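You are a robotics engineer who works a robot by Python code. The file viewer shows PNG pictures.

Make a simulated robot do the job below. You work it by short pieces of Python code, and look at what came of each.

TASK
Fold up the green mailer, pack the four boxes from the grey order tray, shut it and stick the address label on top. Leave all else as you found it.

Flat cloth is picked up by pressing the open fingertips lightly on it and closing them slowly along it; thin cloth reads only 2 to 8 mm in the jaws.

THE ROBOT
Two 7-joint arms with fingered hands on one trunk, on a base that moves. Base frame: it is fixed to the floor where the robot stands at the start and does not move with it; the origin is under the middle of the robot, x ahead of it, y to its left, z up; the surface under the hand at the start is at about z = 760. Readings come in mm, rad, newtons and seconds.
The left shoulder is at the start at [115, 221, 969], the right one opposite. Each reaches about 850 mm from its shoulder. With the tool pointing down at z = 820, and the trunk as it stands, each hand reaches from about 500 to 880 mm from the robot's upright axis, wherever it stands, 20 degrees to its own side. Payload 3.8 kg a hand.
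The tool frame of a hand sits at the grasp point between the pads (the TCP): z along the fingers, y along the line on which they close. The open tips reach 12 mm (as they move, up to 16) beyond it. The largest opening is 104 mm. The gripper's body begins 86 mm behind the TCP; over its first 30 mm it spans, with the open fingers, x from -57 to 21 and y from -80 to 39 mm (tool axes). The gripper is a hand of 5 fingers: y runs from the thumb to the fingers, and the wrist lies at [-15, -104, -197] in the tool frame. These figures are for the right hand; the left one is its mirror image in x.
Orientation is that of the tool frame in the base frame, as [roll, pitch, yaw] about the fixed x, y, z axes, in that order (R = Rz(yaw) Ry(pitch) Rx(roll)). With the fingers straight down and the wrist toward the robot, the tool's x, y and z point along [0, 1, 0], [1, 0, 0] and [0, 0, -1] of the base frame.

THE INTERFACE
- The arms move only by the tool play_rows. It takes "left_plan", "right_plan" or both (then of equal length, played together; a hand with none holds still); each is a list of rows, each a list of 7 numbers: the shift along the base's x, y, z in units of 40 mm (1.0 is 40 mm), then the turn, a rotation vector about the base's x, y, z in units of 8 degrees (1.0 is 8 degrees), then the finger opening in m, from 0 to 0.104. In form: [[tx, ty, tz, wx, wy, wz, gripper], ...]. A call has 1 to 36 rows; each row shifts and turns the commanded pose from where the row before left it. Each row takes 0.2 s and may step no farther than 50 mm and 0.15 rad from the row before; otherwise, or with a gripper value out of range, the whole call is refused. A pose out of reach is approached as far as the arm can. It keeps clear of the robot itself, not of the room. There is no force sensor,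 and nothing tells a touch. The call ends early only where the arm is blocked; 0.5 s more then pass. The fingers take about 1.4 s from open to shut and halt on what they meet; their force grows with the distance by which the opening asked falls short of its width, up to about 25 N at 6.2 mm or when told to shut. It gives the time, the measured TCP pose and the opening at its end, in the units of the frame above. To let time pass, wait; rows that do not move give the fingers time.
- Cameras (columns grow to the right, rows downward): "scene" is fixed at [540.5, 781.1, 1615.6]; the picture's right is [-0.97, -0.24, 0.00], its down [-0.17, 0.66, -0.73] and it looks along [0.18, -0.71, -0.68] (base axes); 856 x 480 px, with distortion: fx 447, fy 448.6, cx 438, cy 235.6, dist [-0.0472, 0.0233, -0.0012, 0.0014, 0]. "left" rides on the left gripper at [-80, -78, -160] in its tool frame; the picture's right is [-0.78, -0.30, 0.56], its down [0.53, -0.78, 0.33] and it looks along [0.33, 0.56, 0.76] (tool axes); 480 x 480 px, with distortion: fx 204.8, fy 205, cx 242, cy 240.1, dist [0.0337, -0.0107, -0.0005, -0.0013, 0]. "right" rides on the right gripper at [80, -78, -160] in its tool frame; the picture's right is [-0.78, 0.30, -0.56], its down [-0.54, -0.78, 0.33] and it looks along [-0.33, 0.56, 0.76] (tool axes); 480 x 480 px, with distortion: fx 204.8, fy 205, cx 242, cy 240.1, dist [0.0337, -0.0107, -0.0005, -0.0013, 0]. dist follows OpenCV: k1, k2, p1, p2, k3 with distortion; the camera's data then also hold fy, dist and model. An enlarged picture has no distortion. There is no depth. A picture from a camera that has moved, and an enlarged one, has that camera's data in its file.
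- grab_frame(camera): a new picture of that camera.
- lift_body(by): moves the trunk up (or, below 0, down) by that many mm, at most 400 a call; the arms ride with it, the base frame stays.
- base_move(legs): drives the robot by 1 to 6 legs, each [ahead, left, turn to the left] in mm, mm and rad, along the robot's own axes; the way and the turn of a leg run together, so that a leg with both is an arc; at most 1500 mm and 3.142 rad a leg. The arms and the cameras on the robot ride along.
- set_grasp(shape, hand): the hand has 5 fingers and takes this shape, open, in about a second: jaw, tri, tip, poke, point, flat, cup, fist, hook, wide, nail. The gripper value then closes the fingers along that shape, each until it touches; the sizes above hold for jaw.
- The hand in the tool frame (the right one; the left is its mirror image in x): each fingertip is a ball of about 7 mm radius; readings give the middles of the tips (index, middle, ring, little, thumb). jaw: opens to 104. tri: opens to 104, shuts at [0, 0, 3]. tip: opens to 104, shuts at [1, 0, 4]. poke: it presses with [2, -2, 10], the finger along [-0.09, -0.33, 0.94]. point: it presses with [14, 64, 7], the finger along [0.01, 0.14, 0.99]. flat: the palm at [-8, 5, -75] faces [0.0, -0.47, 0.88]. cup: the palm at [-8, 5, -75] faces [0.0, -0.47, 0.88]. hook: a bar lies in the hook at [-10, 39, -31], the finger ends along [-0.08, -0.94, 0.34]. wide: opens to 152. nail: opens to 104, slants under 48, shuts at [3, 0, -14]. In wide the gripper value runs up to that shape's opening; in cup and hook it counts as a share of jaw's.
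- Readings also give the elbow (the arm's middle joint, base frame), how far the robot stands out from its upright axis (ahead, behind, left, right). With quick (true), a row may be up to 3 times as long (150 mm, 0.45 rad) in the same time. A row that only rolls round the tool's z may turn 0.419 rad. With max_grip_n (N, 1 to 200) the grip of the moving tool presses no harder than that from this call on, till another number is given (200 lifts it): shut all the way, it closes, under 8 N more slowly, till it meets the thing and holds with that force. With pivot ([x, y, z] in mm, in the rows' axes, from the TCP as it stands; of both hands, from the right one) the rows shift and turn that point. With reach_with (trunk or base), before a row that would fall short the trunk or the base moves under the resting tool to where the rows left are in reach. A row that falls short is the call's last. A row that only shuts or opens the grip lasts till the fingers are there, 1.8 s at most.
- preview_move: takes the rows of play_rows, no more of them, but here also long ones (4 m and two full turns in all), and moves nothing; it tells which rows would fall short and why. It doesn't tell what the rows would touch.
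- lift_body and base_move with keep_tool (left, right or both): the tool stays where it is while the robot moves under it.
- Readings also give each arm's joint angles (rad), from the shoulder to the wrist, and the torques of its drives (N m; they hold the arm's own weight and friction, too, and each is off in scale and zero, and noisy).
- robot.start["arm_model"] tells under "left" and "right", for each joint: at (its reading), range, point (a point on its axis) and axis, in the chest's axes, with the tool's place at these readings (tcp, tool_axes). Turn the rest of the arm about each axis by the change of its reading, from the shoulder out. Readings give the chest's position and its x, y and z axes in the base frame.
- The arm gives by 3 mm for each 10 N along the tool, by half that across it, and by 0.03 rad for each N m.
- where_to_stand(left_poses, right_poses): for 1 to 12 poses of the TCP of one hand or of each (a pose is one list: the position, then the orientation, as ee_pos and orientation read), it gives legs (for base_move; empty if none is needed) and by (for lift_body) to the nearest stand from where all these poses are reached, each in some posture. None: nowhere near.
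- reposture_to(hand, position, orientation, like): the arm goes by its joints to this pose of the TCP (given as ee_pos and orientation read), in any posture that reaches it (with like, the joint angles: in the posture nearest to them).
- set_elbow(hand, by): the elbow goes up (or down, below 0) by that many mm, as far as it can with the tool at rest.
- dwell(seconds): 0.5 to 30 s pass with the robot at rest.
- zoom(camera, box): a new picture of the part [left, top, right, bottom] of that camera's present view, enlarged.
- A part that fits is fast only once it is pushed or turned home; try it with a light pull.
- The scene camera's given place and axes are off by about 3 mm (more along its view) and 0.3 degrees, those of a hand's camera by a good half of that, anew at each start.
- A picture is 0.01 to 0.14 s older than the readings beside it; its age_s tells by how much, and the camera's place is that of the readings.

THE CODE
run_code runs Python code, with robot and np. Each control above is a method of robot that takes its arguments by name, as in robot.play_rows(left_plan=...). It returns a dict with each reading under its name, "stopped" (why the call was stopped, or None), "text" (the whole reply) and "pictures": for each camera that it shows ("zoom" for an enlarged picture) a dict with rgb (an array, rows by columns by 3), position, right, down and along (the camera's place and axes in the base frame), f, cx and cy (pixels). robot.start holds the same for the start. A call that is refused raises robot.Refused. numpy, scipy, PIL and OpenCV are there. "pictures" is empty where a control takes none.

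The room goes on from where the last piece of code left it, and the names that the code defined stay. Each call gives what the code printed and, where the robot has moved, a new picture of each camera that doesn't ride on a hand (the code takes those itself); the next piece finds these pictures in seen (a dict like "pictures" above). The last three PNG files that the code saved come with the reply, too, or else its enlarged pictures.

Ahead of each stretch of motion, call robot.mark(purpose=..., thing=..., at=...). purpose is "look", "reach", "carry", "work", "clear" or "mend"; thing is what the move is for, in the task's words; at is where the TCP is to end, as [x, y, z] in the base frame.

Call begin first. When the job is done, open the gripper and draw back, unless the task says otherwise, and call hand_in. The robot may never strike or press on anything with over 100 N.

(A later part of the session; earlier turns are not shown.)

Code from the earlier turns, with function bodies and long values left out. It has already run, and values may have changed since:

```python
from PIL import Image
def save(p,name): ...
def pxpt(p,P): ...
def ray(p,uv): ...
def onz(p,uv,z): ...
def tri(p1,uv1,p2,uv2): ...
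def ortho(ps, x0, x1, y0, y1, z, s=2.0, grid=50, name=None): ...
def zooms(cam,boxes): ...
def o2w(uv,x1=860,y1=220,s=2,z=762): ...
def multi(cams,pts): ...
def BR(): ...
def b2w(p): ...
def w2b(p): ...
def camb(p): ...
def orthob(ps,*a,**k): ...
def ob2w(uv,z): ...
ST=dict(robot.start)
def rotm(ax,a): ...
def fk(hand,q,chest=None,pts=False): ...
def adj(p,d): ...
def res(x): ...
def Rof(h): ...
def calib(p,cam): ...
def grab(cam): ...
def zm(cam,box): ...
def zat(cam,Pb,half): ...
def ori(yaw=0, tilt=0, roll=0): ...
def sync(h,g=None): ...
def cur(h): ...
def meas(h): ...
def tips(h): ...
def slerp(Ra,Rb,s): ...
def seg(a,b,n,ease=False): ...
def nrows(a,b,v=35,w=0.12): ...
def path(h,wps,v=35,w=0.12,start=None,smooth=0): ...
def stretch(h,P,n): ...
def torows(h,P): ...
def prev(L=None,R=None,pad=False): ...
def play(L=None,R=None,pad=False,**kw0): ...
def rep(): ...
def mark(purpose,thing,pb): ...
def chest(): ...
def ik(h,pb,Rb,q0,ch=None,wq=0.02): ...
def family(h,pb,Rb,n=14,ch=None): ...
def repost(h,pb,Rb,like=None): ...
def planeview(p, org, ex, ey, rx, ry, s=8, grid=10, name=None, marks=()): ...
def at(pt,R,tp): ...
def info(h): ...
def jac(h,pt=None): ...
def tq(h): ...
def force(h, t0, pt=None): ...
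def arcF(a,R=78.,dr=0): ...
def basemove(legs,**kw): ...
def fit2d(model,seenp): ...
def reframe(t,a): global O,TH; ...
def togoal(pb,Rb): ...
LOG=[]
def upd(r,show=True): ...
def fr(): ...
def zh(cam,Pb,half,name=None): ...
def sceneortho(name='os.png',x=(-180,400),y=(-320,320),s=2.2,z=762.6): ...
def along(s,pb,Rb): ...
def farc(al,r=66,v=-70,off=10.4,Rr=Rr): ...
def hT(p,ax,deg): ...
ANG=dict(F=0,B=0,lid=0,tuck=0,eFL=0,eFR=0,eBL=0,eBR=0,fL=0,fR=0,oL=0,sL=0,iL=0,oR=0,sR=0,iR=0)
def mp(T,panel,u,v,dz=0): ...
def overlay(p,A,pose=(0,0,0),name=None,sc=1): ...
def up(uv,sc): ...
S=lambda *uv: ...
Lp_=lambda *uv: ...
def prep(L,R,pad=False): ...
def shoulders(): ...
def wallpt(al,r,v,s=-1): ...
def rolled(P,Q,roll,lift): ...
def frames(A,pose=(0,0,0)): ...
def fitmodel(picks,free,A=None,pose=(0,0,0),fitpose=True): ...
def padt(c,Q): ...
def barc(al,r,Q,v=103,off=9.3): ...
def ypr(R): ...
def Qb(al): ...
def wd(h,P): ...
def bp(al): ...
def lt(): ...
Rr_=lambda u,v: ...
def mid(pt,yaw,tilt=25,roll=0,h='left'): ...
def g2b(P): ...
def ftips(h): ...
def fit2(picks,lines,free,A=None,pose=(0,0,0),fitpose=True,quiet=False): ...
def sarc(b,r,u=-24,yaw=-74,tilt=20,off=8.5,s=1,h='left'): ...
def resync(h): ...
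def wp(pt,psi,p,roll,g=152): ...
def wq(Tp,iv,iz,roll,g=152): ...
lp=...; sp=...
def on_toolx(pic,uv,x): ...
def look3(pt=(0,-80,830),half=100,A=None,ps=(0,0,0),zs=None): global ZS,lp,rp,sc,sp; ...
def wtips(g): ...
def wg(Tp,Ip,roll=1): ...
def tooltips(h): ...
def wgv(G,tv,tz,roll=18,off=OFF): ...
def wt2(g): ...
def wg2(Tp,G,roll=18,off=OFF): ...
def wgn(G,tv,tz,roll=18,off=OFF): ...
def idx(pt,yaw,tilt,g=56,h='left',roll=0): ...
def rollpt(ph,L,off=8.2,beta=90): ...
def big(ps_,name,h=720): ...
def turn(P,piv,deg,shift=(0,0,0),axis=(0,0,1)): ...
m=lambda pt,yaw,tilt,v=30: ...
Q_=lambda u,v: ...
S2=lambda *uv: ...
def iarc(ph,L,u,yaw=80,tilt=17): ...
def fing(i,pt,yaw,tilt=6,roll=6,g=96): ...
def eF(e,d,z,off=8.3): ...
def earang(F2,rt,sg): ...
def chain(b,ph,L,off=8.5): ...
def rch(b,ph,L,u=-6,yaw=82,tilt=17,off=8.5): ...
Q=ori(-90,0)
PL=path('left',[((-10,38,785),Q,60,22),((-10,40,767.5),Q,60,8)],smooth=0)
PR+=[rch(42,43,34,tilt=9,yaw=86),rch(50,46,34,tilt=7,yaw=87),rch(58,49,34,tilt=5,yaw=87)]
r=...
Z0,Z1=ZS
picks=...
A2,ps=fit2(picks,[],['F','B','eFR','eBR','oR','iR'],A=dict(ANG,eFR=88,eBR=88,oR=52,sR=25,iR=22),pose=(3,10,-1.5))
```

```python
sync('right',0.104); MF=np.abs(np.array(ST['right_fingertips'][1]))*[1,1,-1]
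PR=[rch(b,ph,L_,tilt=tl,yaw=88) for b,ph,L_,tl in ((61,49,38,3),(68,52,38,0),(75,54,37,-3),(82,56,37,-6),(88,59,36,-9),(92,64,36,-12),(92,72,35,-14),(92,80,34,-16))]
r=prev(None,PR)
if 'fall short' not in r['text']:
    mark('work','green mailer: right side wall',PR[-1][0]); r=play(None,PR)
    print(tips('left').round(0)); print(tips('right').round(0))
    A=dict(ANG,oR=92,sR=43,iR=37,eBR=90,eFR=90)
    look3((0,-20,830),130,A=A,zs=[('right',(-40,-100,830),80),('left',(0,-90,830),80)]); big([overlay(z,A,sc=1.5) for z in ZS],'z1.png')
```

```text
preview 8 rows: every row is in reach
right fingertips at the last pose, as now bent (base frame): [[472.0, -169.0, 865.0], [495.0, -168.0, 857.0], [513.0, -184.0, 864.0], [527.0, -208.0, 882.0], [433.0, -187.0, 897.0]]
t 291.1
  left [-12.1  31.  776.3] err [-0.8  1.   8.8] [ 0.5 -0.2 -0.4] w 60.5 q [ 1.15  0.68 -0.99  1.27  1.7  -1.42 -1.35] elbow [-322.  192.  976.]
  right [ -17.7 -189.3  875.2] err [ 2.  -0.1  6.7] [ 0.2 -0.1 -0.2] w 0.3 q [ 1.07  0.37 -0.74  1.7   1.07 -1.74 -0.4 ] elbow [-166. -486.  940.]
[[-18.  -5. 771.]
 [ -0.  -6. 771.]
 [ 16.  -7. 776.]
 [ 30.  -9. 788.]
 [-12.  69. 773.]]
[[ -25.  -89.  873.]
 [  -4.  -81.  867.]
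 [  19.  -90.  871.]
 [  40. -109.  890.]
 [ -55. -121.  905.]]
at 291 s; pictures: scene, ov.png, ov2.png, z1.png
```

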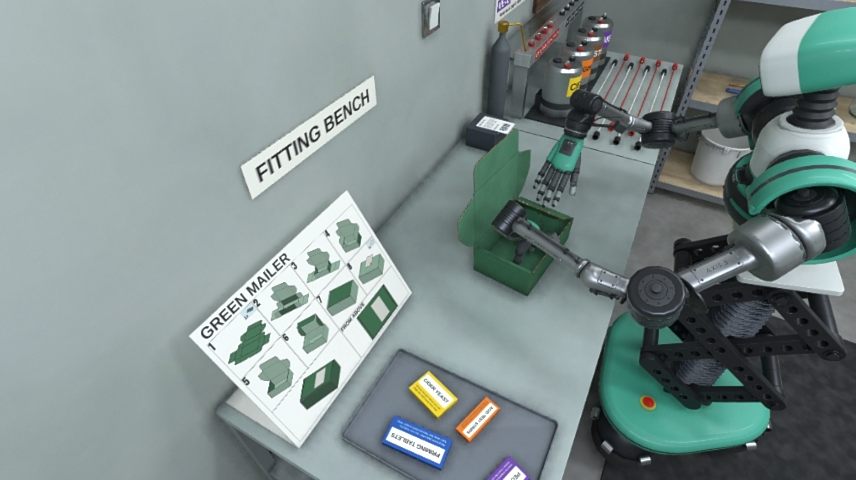

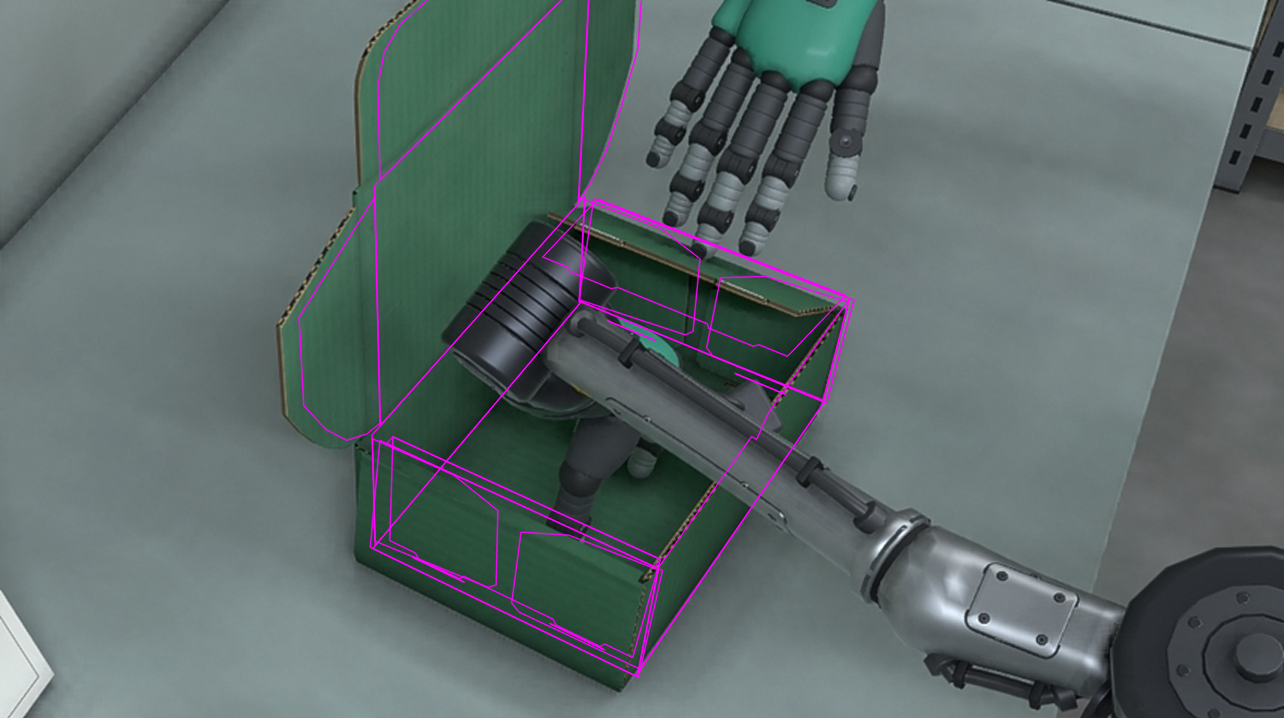

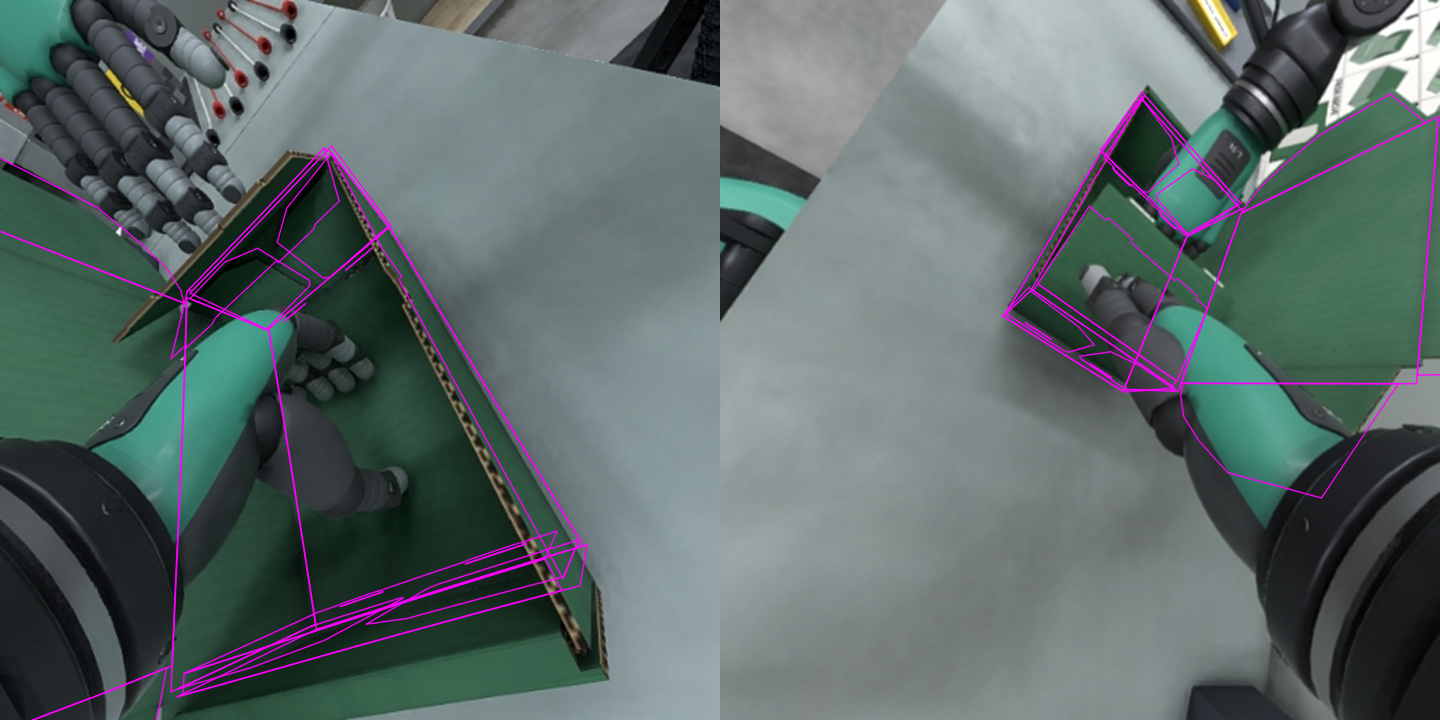

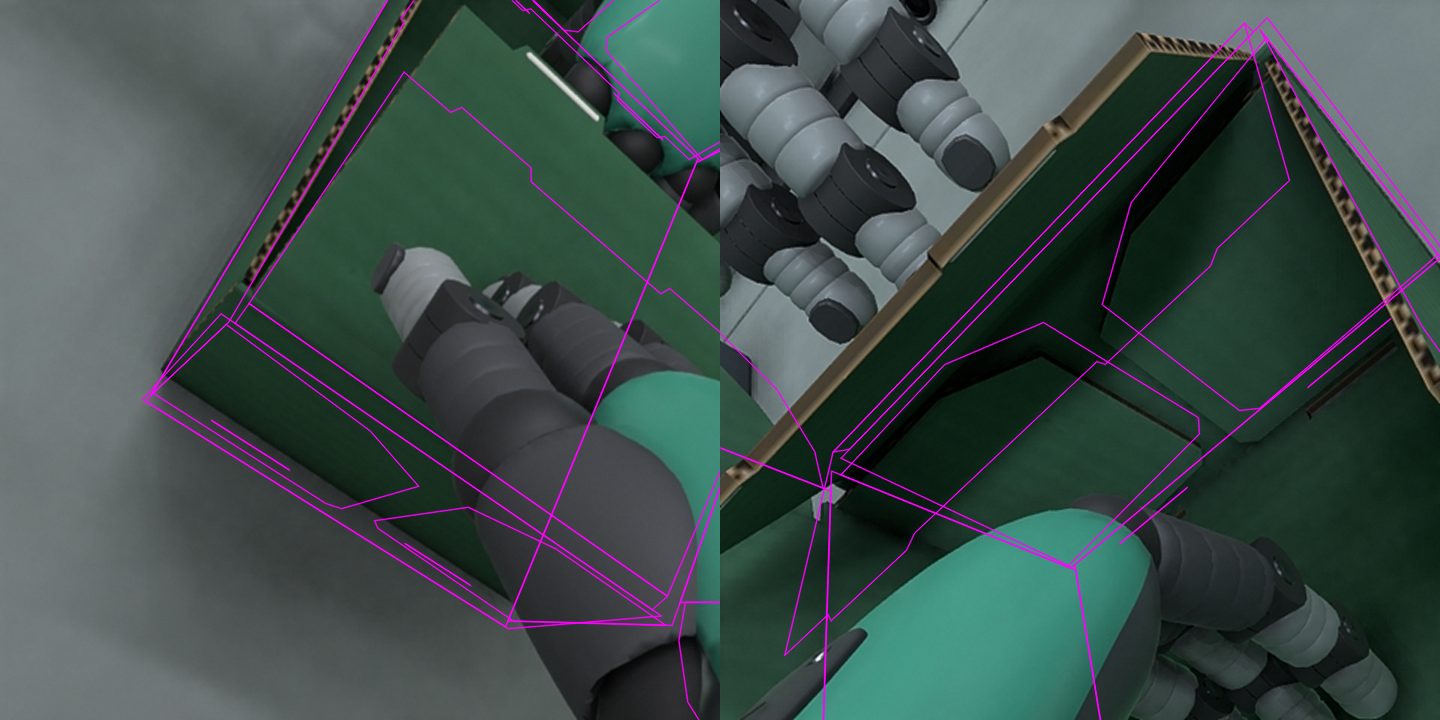

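```python
Z0,Z1=ZS
picks=[(sp,S(279,324),'fL',273,178),(sp,S(285,416),'fL',220,178),(sp,S(797,315),'iR',-70.7,-281.3),(sp,S(547,214),'iR',70.7,-281.3),(sp,S(643,580),'F',-154.5,118),(sp,S(355,560),'oL',78,120.5),(sp,S(622,691),'oL',-78,120.5),(sp,S(841,310),'F',-154.5,-118),
 (Z0,S(464,6),'iR',-70.7,-281.3),(Z0,S(162,374),'oR',-78,-120.5),(Z0,S(248,281),'F',-154.5,-118),
 (Z1,Q_(1104,335),'eFR',-136.5,-190),(Z1,Q_(1271,66),'F',-154.5,-118),(Z1,Q_(1041,357),'eBR',136.5,-190),(Z1,Q_(1145,42),'iR',-70.7,-281.3),(Z1,Q_(1309,413),'floor',-25,-114),(lp,S(114,340),'iR',70.7,-281.3),(lp,S(605,679),'oL',-78,199.4)]
A2,ps=fit2(picks,[],['F','B','oR','iR'],A=dict(ANG,eFR=90,eBR=90,oR=90,sR=32,iR=28),pose=(3,10,-1))
reframe(ps[:2],np.radians(ps[2])); ANG.update(A2); print(tips('left').round(0)); print(tips('right').round(0))
for L_ in (25,30,35,40): print(L_,chain(A2['oR'],A2['sR']+A2['iR'],L_).round(0))
print((ftips('left')-tips('left')).mean(0).round(1),(ftips('right')-tips('right')).mean(0).round(1))
for e in LOG[-3:]: print(e['time_s'],np.round(e['left_joint torques'],1),e['chest position'],e['trunk travel left (down, up)'])
print([(e['time_s'],e['chest position'][2]) for e in LOG[-45:]])
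```

```text
pose [ 2.  11.7 -0.4] {'F': 90.4, 'B': 84.6, 'oR': 90.7, 'iR': 27.0} res [1.6 0.6 1.5 0.4 0.3 1.3 0.3 1.2 1.  1.4 1.4 0.8 1.7 1.2 0.8 1.8 1.  2.9] []
frame [533.4 -81.3   0. ] -20.46 edge [array([-230., -217.,  760.]), array([-269.,   81.,  760.])]
[[-19. -17. 771.]
 [ -2. -18. 771.]
 [ 14. -19. 776.]
 [ 29. -20. 788.]
 [-15.  57. 773.]]
[[ -27. -101.  873.]
 [  -5.  -93.  867.]
 [  18. -102.  871.]
 [  39. -121.  890.]
 [ -56. -133.  905.]]
25 [-99. 866.]
30 [-95. 868.]
35 [-90. 871.]
40 [-86. 873.]
[ 0.6 -1.5 -8. ] [-0.7 -1.4 -8. ]
286.3 [16.   2.1  7.3  3.7  0.7  0.3  0.1] [-13.6, -146.7, 1119.2] [-185.0, 271.0]
289.0 [11.   2.7  3.1  1.6 -0.9  0.1 -0.1] [-13.8, -147.5, 1119.4] [-185.0, 271.0]
291.1 [15.8  2.1  7.1  3.5  0.8  0.1  0. ] [-13.5, -146.4, 1119.8] [-185.0, 271.0]
[(188.7, 1117.6), (190.7, 1120.0), (193.7, 1119.5), (195.5, 1118.9), (196.6, 1118.7), (198.1, 1118.6), (200.0, 1119.2), (202.1, 1119.0), (204.0, 1118.5), (205.5, 1118.4), (207.5, 1119.9), (208.8, 1119.9), (210.7, 1119.5), (214.1, 1119.6), (216.7, 1119.6), (219.5, 1119.6), (221.6, 1119.3), (222.9, 1119.3), (224.0, 1119.3), (225.9, 1119.0), (227.7, 1119.3), (231.3, 1119.1), (232.2, 1119.1), (234.9, 1119.1), (236.4, 1120.1), (242.0, 1118.8), (243.6, 1120.0), (245.6, 1119.6), (249.3, 1120.3), (251.6, 1120.3), (255.1, 1118.8), (257.9, 1118.9), (258.8, 1118.8), (260.3, 1118.5), (262.9, 1118.4), (264.4, 1118.5), (266.1, 1118.4), (269.4, 1119.3), (272.5, 1118.7), (276.8, 1119.5), (280.8, 1119.4), (283.2, 1120.5), (286.3, 1119.2), (289.0, 1119.4), (291.1, 1119.8)]
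at 291 s; pictures: scene
```

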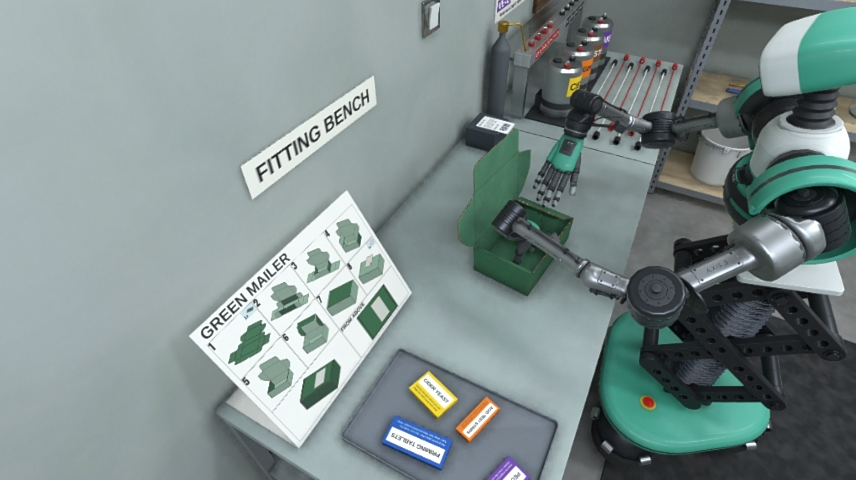

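```python
sync('left',0.060); sync('right',0.104); MF=np.abs(np.array(ST['right_fingertips'][1]))*[1,1,-1]
p,R,g=cur('left')
PL=[(p+[0,0,-4],R,60),(p+[0,0,-6.5],R,60),(p+[0,0,-6.5],R,60),(p+[0,0,-6.5],R,60),(p+[0,0,-6.5],R,60)]
PR=[cur('right'),rch(91.5,62,30,tilt=-16,yaw=88),rch(91.5,70,30,tilt=-17,yaw=88),rch(91.5,77,30,tilt=-18,yaw=88),rch(91.5,82,29,tilt=-18,yaw=88)]
def lch(ph,L,tilt=8,u=-21,g=104,b=91,off=8.5):
    v,z=chain(b,ph,L,off); return idx((u,v,z),-90,tilt,g)
H=lch(82,58,6,off=20)
PL2=path('left',[(p+[0,8,20],R,60,20),(p+[0,22,75],R,76,30),(H[0]+[0,22,8],H[1],104,26),H+(16,)],start=PL[-1],smooth=1)
print(len(PL2),H[0]); r=prev(PL+PL2+[lch(85,58,6)],PR,pad=True)
if 'fall short' not in r['text']:
    mark('work','green mailer: right inner wall',PR[-1][0]); r=play(PL,PR)
    mark('reach','green mailer: right inner wall',H[0]); r=play(PL2)
    print(tips('left').round(0)); print(tips('right').round(0))
    A=dict(ANG,oR=91,sR=44,iR=38)
    look3((0,-20,830),130,A=A,zs=[('right',(-40,-100,830),80),('left',(0,-90,830),80)]); big([overlay(z,A,sc=1.5) for z in ZS],'z1.png')
```

```text
8 [-1.50000000e+01 -7.99718757e-01  8.69428458e+02]
preview 14 rows: every row is in reach
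left fingertips at the last pose, as now bent (base frame): [[502.0, -109.0, 846.0], [517.0, -115.0, 847.0], [532.0, -121.0, 851.0], [546.0, -127.0, 863.0], [533.0, -41.0, 840.0]]
right fingertips at the last pose, as now bent (base frame): [[473.0, -162.0, 856.0], [496.0, -161.0, 848.0], [514.0, -178.0, 854.0], [529.0, -201.0, 873.0], [435.0, -179.0, 889.0]]
t 292.6
  left [-13.3  18.5 775.2] err [ 0.9 -0.6  5.4] [-0.3 -0.4  0.1] w 59.9 q [ 1.14  0.68 -0.98  1.27  1.7  -1.41 -1.36] elbow [-328.  177.  976.]
  right [ -21.  -194.4  869.6] err [-1.2 -0.3 -0.1] [0.7 0.  0. ] w 0.3 q [ 1.09  0.34 -0.77  1.67  1.04 -1.75 -0.39] elbow [-163. -488.  940.]
t 294.7
  left [-13.3  -1.6 869. ] err [ 1.7 -0.8 -0.4] [-0.1 -0.2  0. ] w 97.3 q [ 1.24  0.7  -0.91  1.35  1.83 -1.52 -1.25] elbow [-322.  183. 1000.]
  right [ -19.8 -194.7  869.7] err [-0.  -0.6 -0. ] [0.2 0.2 0.1] w 0.3 q [ 1.09  0.34 -0.77  1.67  1.05 -1.76 -0.39] elbow [-162. -485.  946.]
[[-19. -58. 871.]
 [ -2. -61. 871.]
 [ 15. -62. 875.]
 [ 28. -54. 892.]
 [-13.  57. 863.]]
[[ -28.  -95.  864.]
 [  -6.  -85.  858.]
 [  17.  -96.  862.]
 [  37. -114.  882.]
 [ -57. -125.  897.]]
at 297 s; pictures: scene, ov.png, ov2.png, z1.png
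```

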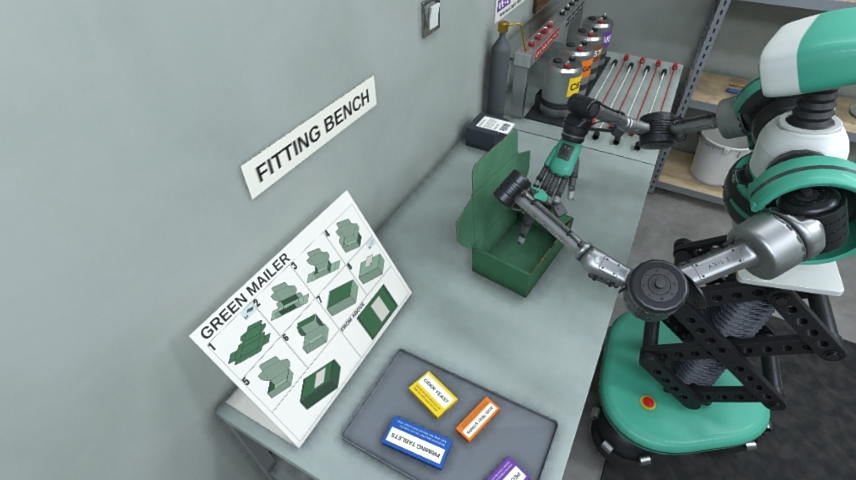

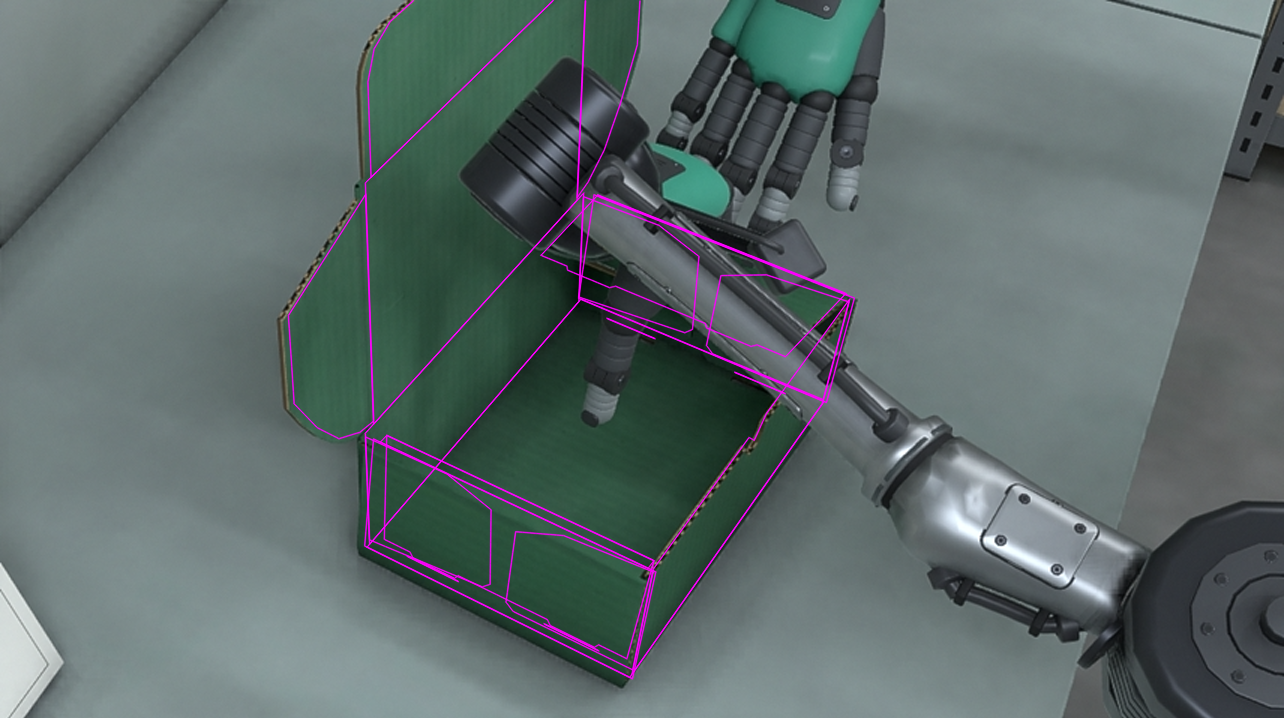

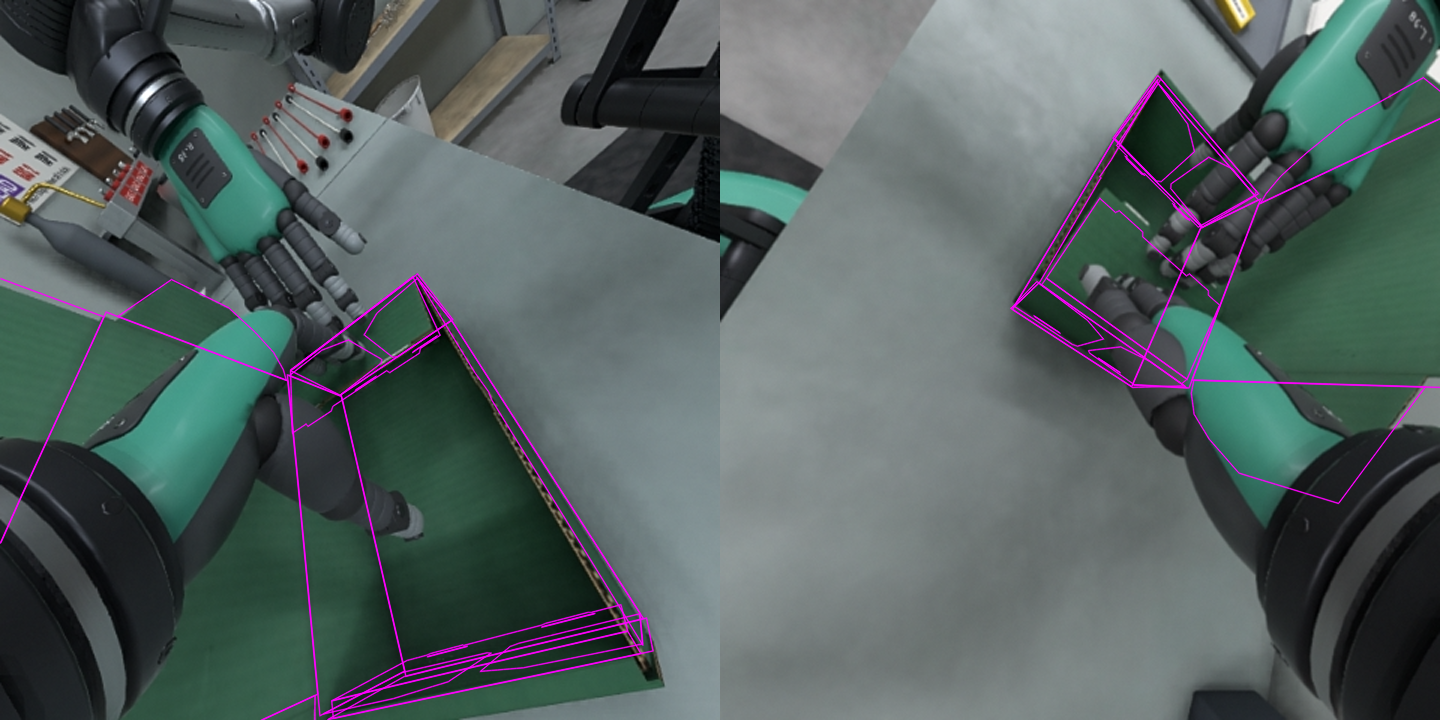

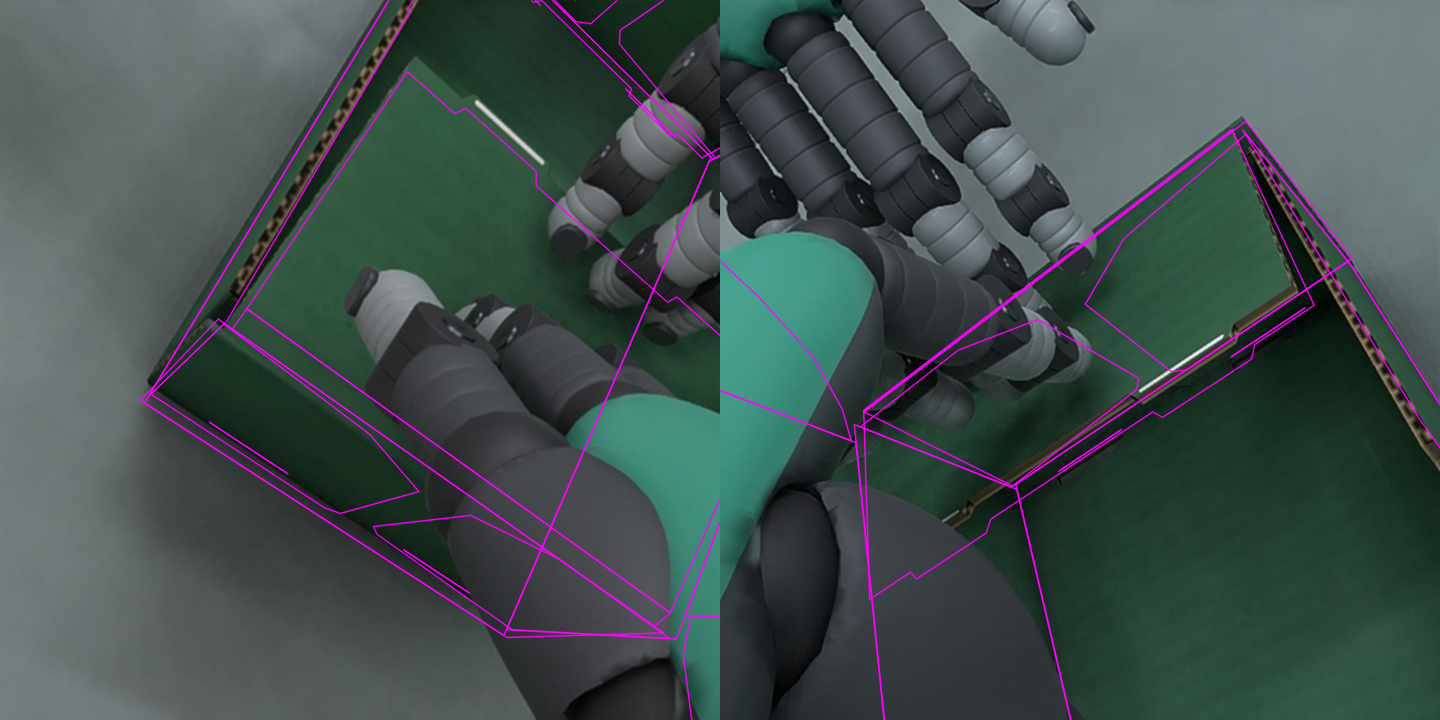

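```python
Z0,Z1=ZS
picks=[(sp,S(279,318),'fL',273,178),(sp,S(285,410),'fL',220,178),(sp,S(645,576),'F',-154.5,118),(sp,S(358,553),'oL',78,120.5),(sp,S(624,687),'oL',-78,120.5),(sp,S(853,297),'oR',-78,-199.4),
 (Z0,S(415,57),'iR',-70.7,-281.3),(Z0,S(149,380),'oR',-78,-120.5),(Z0,S(236,296),'F',-154.5,-118),(Z0,S(208,320),'oR',-78,-199.4),
 (Z1,Q_(1243,119),'oR',-78,-199.4),(Z1,Q_(1297,290),'iR',-70.7,-281.3),(Z1,Q_(1223,337),'iR',-53,-283.4),(Z1,Q_(1141,390),'iR',-28,-283.4),(Z1,Q_(1058,481),'floor',-25,-114),(lp,S(661,686),'oL',-78,199.4)]
A2,ps=fit2(picks,[],['F','B','oR','iR'],A=dict(ANG,oR=88,sR=42,iR=36),pose=(1,4,0))
reframe(ps[:2],np.radians(ps[2])); ANG.update(A2); print(tips('left').round(0)); print(tips('right').round(0))
for L_ in (25,30,50,60): print(L_,chain(A2['oR'],A2['sR']+A2['iR'],L_).round(0))
```

```text
pose [ 0.9  6.7 -0.4] {'F': 89.7, 'B': 84.9, 'oR': 85.3, 'iR': 40.7} res [ 1.6  0.5  0.7  1.7  0.9  0.6  1.8  0.9  0.3  2.   0.6  1.4  1.4  1.
 74.   2.4] []
frame [536.6 -75.3   0. ] -20.83 edge [array([-230., -225.,  760.]), array([-270.,   73.,  760.])]
[[-20. -65. 871.]
 [ -2. -68. 871.]
 [ 14. -69. 875.]
 [ 28. -60. 892.]
 [-14.  50. 863.]]
[[ -28. -102.  864.]
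 [  -6.  -92.  858.]
 [  16. -102.  862.]
 [  37. -120.  882.]
 [ -57. -132.  897.]]
25 [-101.  859.]
30 [-96. 860.]
50 [-76. 864.]
60 [-66. 866.]
at 297 s; pictures: none, as the robot has not moved
```

```python
sync('left',0.104); sync('right',0.104); MF=np.abs(np.array(ST['right_fingertips'][1]))*[1,1,-1]
FTL=np.array(ST['left_fingertips']); print(FTL)
def lch(ph,L,tilt=8,u=-3,b=91,off=8.5):
    v,z=chain(b,ph,L,off); Q=ori(-90,tilt); return (at((u,v,z),Q,FTL[1]),Q,104)
PL=[lch(85,58,6,b=86),lch(90,57,6,b=87),lch(95,56,6,b=87.5)]
PR=[cur('right')]*2+path('right',[m((-5,-112,863),88,-12,22),m((-4,-138,854),88,-2,22),m((-3,-139,834),88,8,16),m((-3,-131,832),88,12,8)],w=0.14,smooth=1)
print(len(PR)); r=prev(PL,PR,pad=True)
if 'fall short' not in r['text']:
    mark('work','green mailer: right inner wall',PL[-1][0]); r=play(PL,PR,pad=True)
    print(tips('left').round(0)); print(tips('right').round(0))
    A=dict(ANG,oR=87,sR=50,iR=45)
    look3((0,-20,830),130,A=A,zs=[('right',(-40,-110,830),80),('left',(0,-90,830),80)]); big([overlay(z,A,sc=1.5) for z in ZS],'z1.png')
```

```text
[[ -6.1  56.6   3.7]
 [ 11.3  59.7   4.2]
 [ 28.2  60.7   0.4]
 [ 41.6  54.1 -16.9]
 [  0.8 -58.6   0.3]]
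10
preview 10 rows: every row is in reach
left fingertips at the last pose, as now bent (base frame): [[496.0, -122.0, 843.0], [510.0, -134.0, 844.0], [526.0, -139.0, 848.0], [541.0, -139.0, 865.0], [542.0, -19.0, 834.0]]
right fingertips at the last pose, as now bent (base frame): [[462.0, -200.0, 823.0], [486.0, -199.0, 819.0], [503.0, -216.0, 823.0], [514.0, -246.0, 831.0], [418.0, -228.0, 837.0]]
t 301.3
  left [-15.1  -4.  848.2] err [-0.8 -0.6 -0.7] [-0.3  0.2 -0. ] w 95.3 q [ 1.22  0.7  -0.94  1.32  1.84 -1.51 -1.3 ] elbow [-322.  173.  995.]
  right [ -15.7 -231.8  787.3] err [ 1.5  0.  -0.3] [-0.5  0.1  0.1] w 0.3 q [ 0.61  0.55 -0.48  1.78  1.27 -1.25 -0.78] elbow [-252. -579.  875.]
[[-22. -61. 852.]
 [ -3. -62. 851.]
 [ 13. -62. 855.]
 [ 28. -58. 873.]
 [-14.  54. 841.]]
[[ -24. -142.  831.]
 [  -1. -133.  827.]
 [  21. -142.  830.]
 [  41. -167.  838.]
 [ -54. -184.  845.]]
at 303 s; pictures: scene, ov.png, ov2.png, z1.png
```

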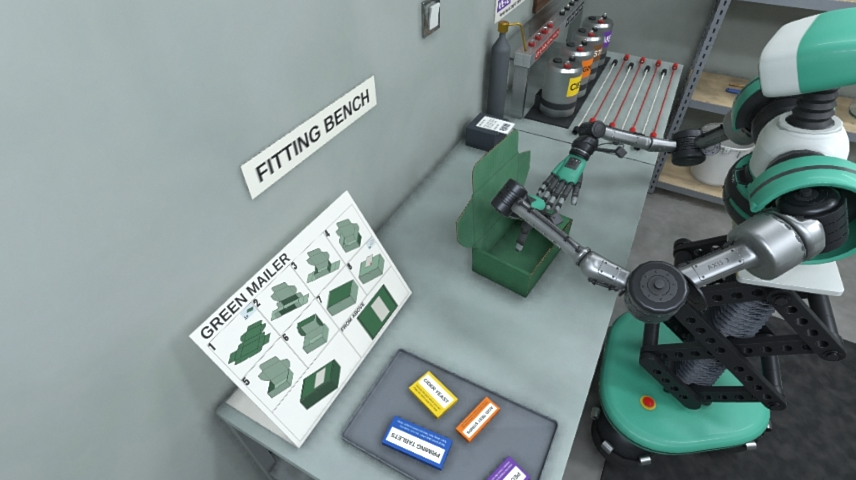

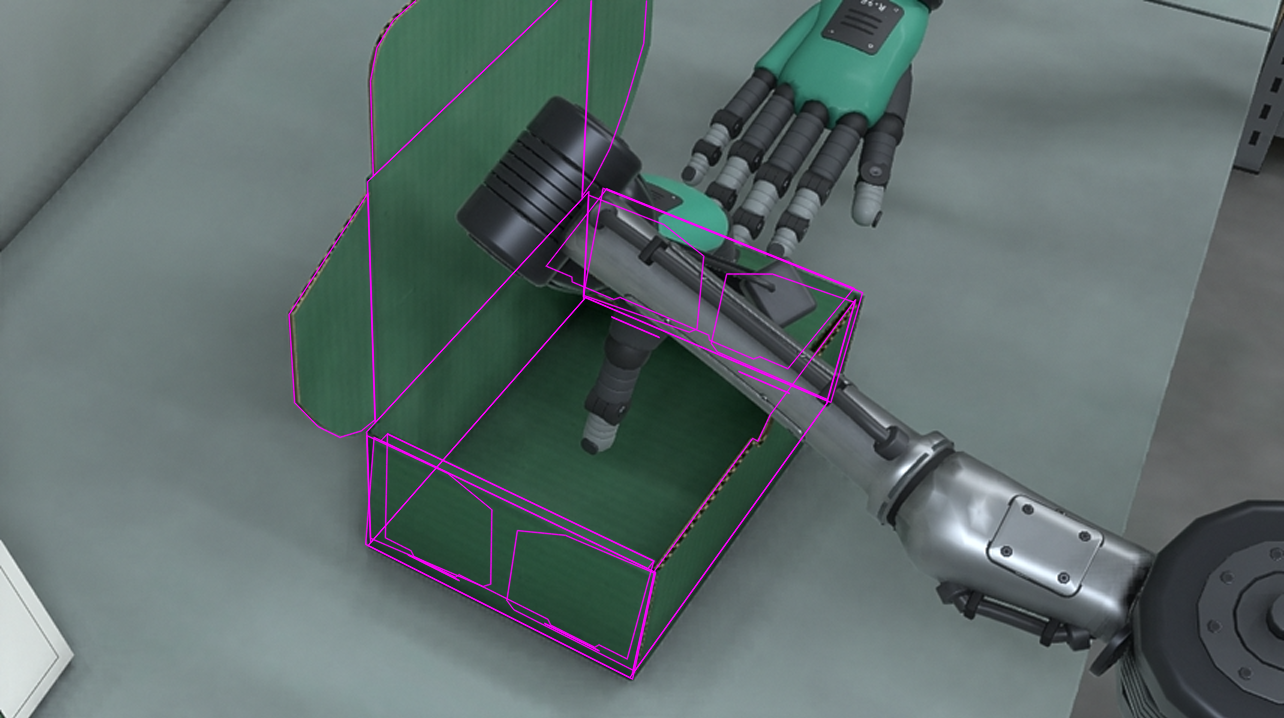

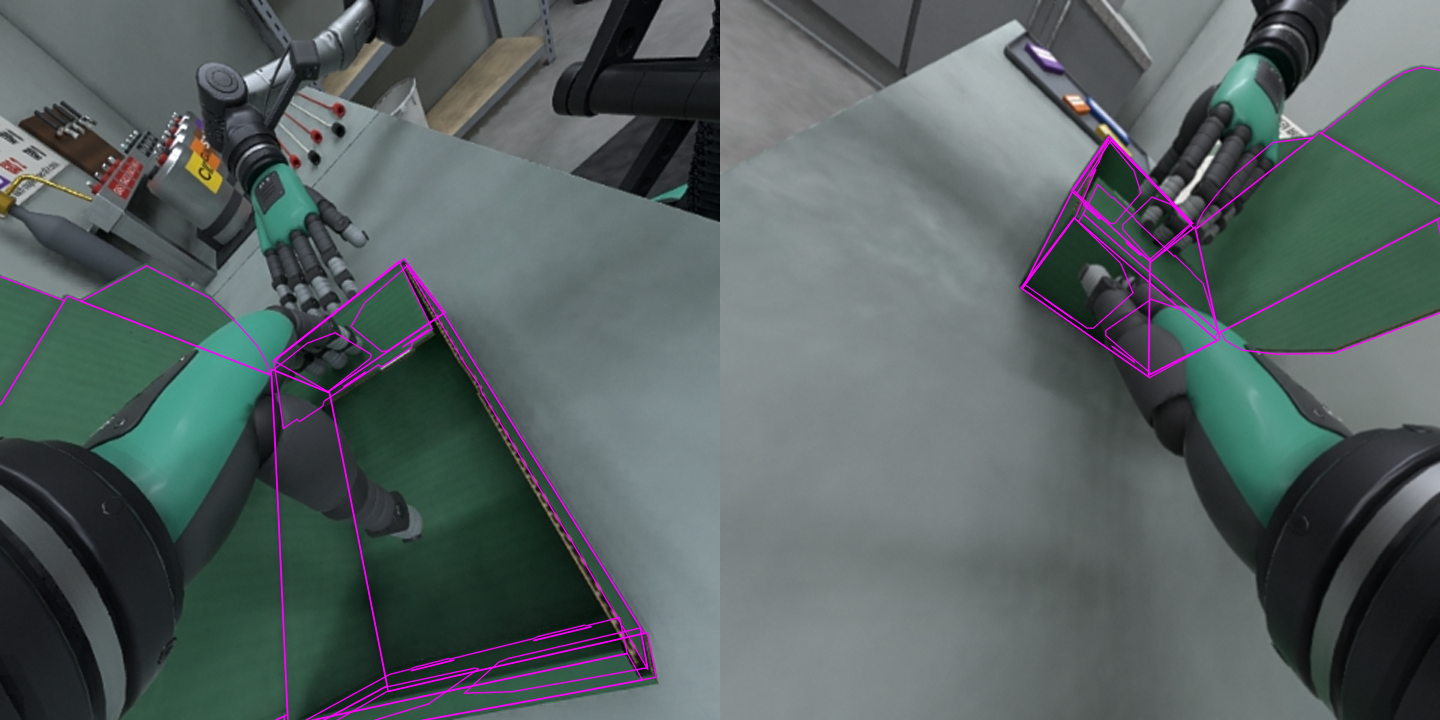

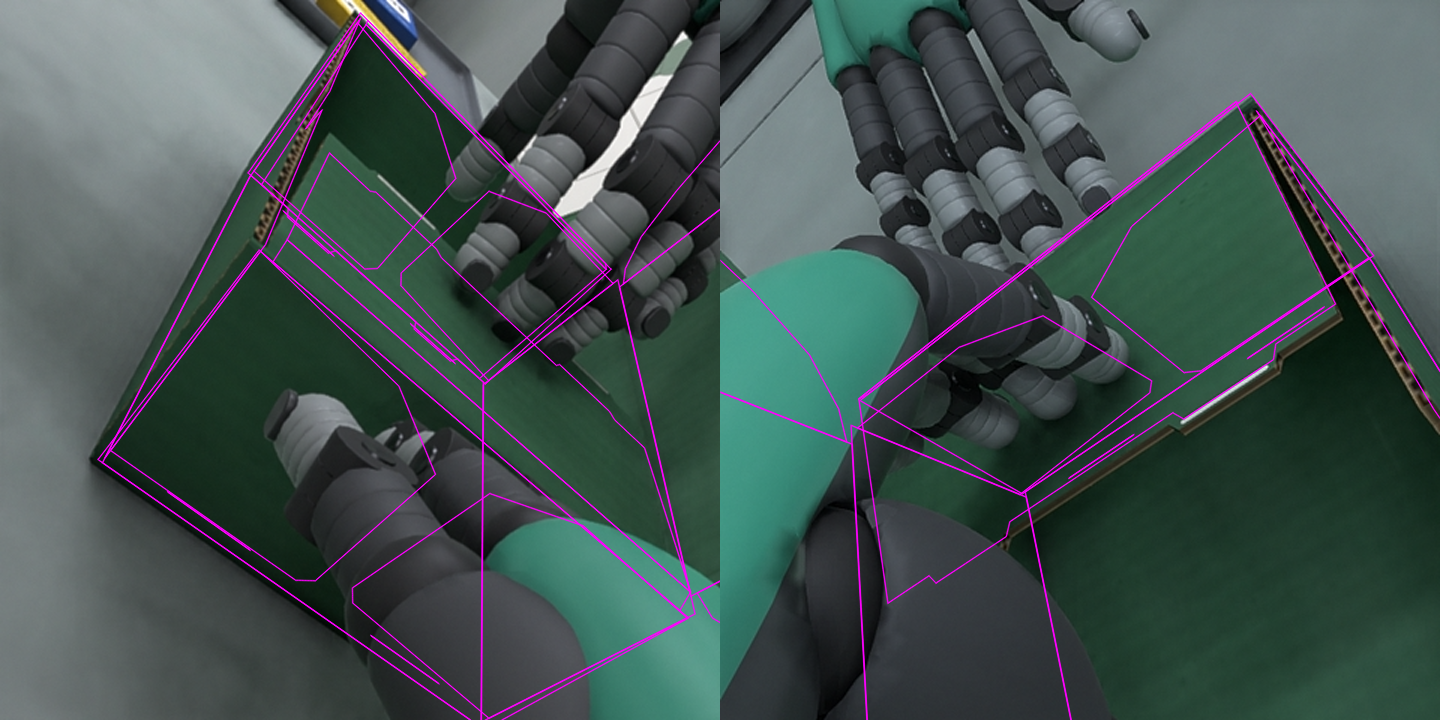

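```python
sync('left',0.104); sync('right',0.104); MF=np.abs(np.array(ST['right_fingertips'][1]))*[1,1,-1]
PL=[lch(ph,L_,tl,b=b) for ph,L_,tl,b in ((105,56,6,88),(117,56,6,89),(129,55,7,89.5),(141,54,8,90),(152,53,9,90),(161,51,10,90),(169,50,10,90),(176,49,10,90),(181,48,10,90))]
P=PL[-1]; PL+=[(P[0]+[0,-3,0],P[1],104),(P[0]+[0,-5,0],P[1],104)]
PR=[m((-2,-131,830),88,12)[:3],m((-2,-129.5,831),88,12)[:3],m((-2,-128,831),88,12)[:3]]
print([(P[0]+P[1]@FTL[1]).round(0).tolist() for P in PL],(P[0]+P[1]@FTL[4]).round(0)); r=prev(PL,PR,pad=True)
if 'fall short' not in r['text']:
    mark('work','green mailer: right inner wall',PL[-1][0]); r=play(PL,PR,pad=True)
    print(tips('left').round(0)); print(tips('right').round(0))
    A=dict(ANG,oR=90,sR=92,iR=88)
    look3((0,-20,830),130,A=A); za=zh('left',(-45,-114,766),25); zb=zh('left',(-60,-116,835),40); big([za,zb],'z1.png')
```

```text
[[-3.0, -62.0, 840.0], [-3.0, -63.0, 827.0], [-3.0, -67.0, 816.0], [-3.0, -74.0, 806.0], [-3.0, -82.0, 799.0], [-3.0, -90.0, 796.0], [-3.0, -96.0, 794.0], [-3.0, -102.0, 793.0], [-3.0, -107.0, 792.0], [-3.0, -110.0, 792.0], [-3.0, -112.0, 792.0]] [-14.  11. 776.]
preview 11 rows: every row is in reach
left fingertips at the last pose, as now bent (base frame): [[479.0, -171.0, 787.0], [494.0, -178.0, 785.0], [510.0, -183.0, 789.0], [526.0, -183.0, 807.0], [525.0, -65.0, 768.0]]
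right fingertips at the last pose, as now bent (base frame): [[463.0, -195.0, 827.0], [487.0, -194.0, 823.0], [504.0, -211.0, 826.0], [515.0, -241.0, 835.0], [419.0, -223.0, 841.0]]
t 307.8
  left [-14.5 -48.  782.6] err [-0.2  4.1 -3.6] [-0.1 -0.5  0.8] w 93.4 q [ 1.09  0.63 -0.94  1.29  1.81 -1.37 -1.36] elbow [-325.  154.  958.]
  right [ -14.6 -229.6  786.4] err [ 1.8 -3.1 -3.9] [ 0.7 -0.5 -0.3] w 0.3 q [ 0.59  0.54 -0.47  1.79  1.28 -1.23 -0.79] elbow [-255. -577.  876.]
[[ -19. -103.  789.]
 [  -2. -103.  787.]
 [  13. -107.  793.]
 [  29. -100.  812.]
 [ -15.   10.  772.]]
[[ -23. -140.  832.]
 [  -0. -135.  823.]
 [  22. -141.  831.]
 [  42. -167.  839.]
 [ -53. -183.  844.]]
at 308 s; pictures: scene, ov.png, ov2.png, z1.png
```

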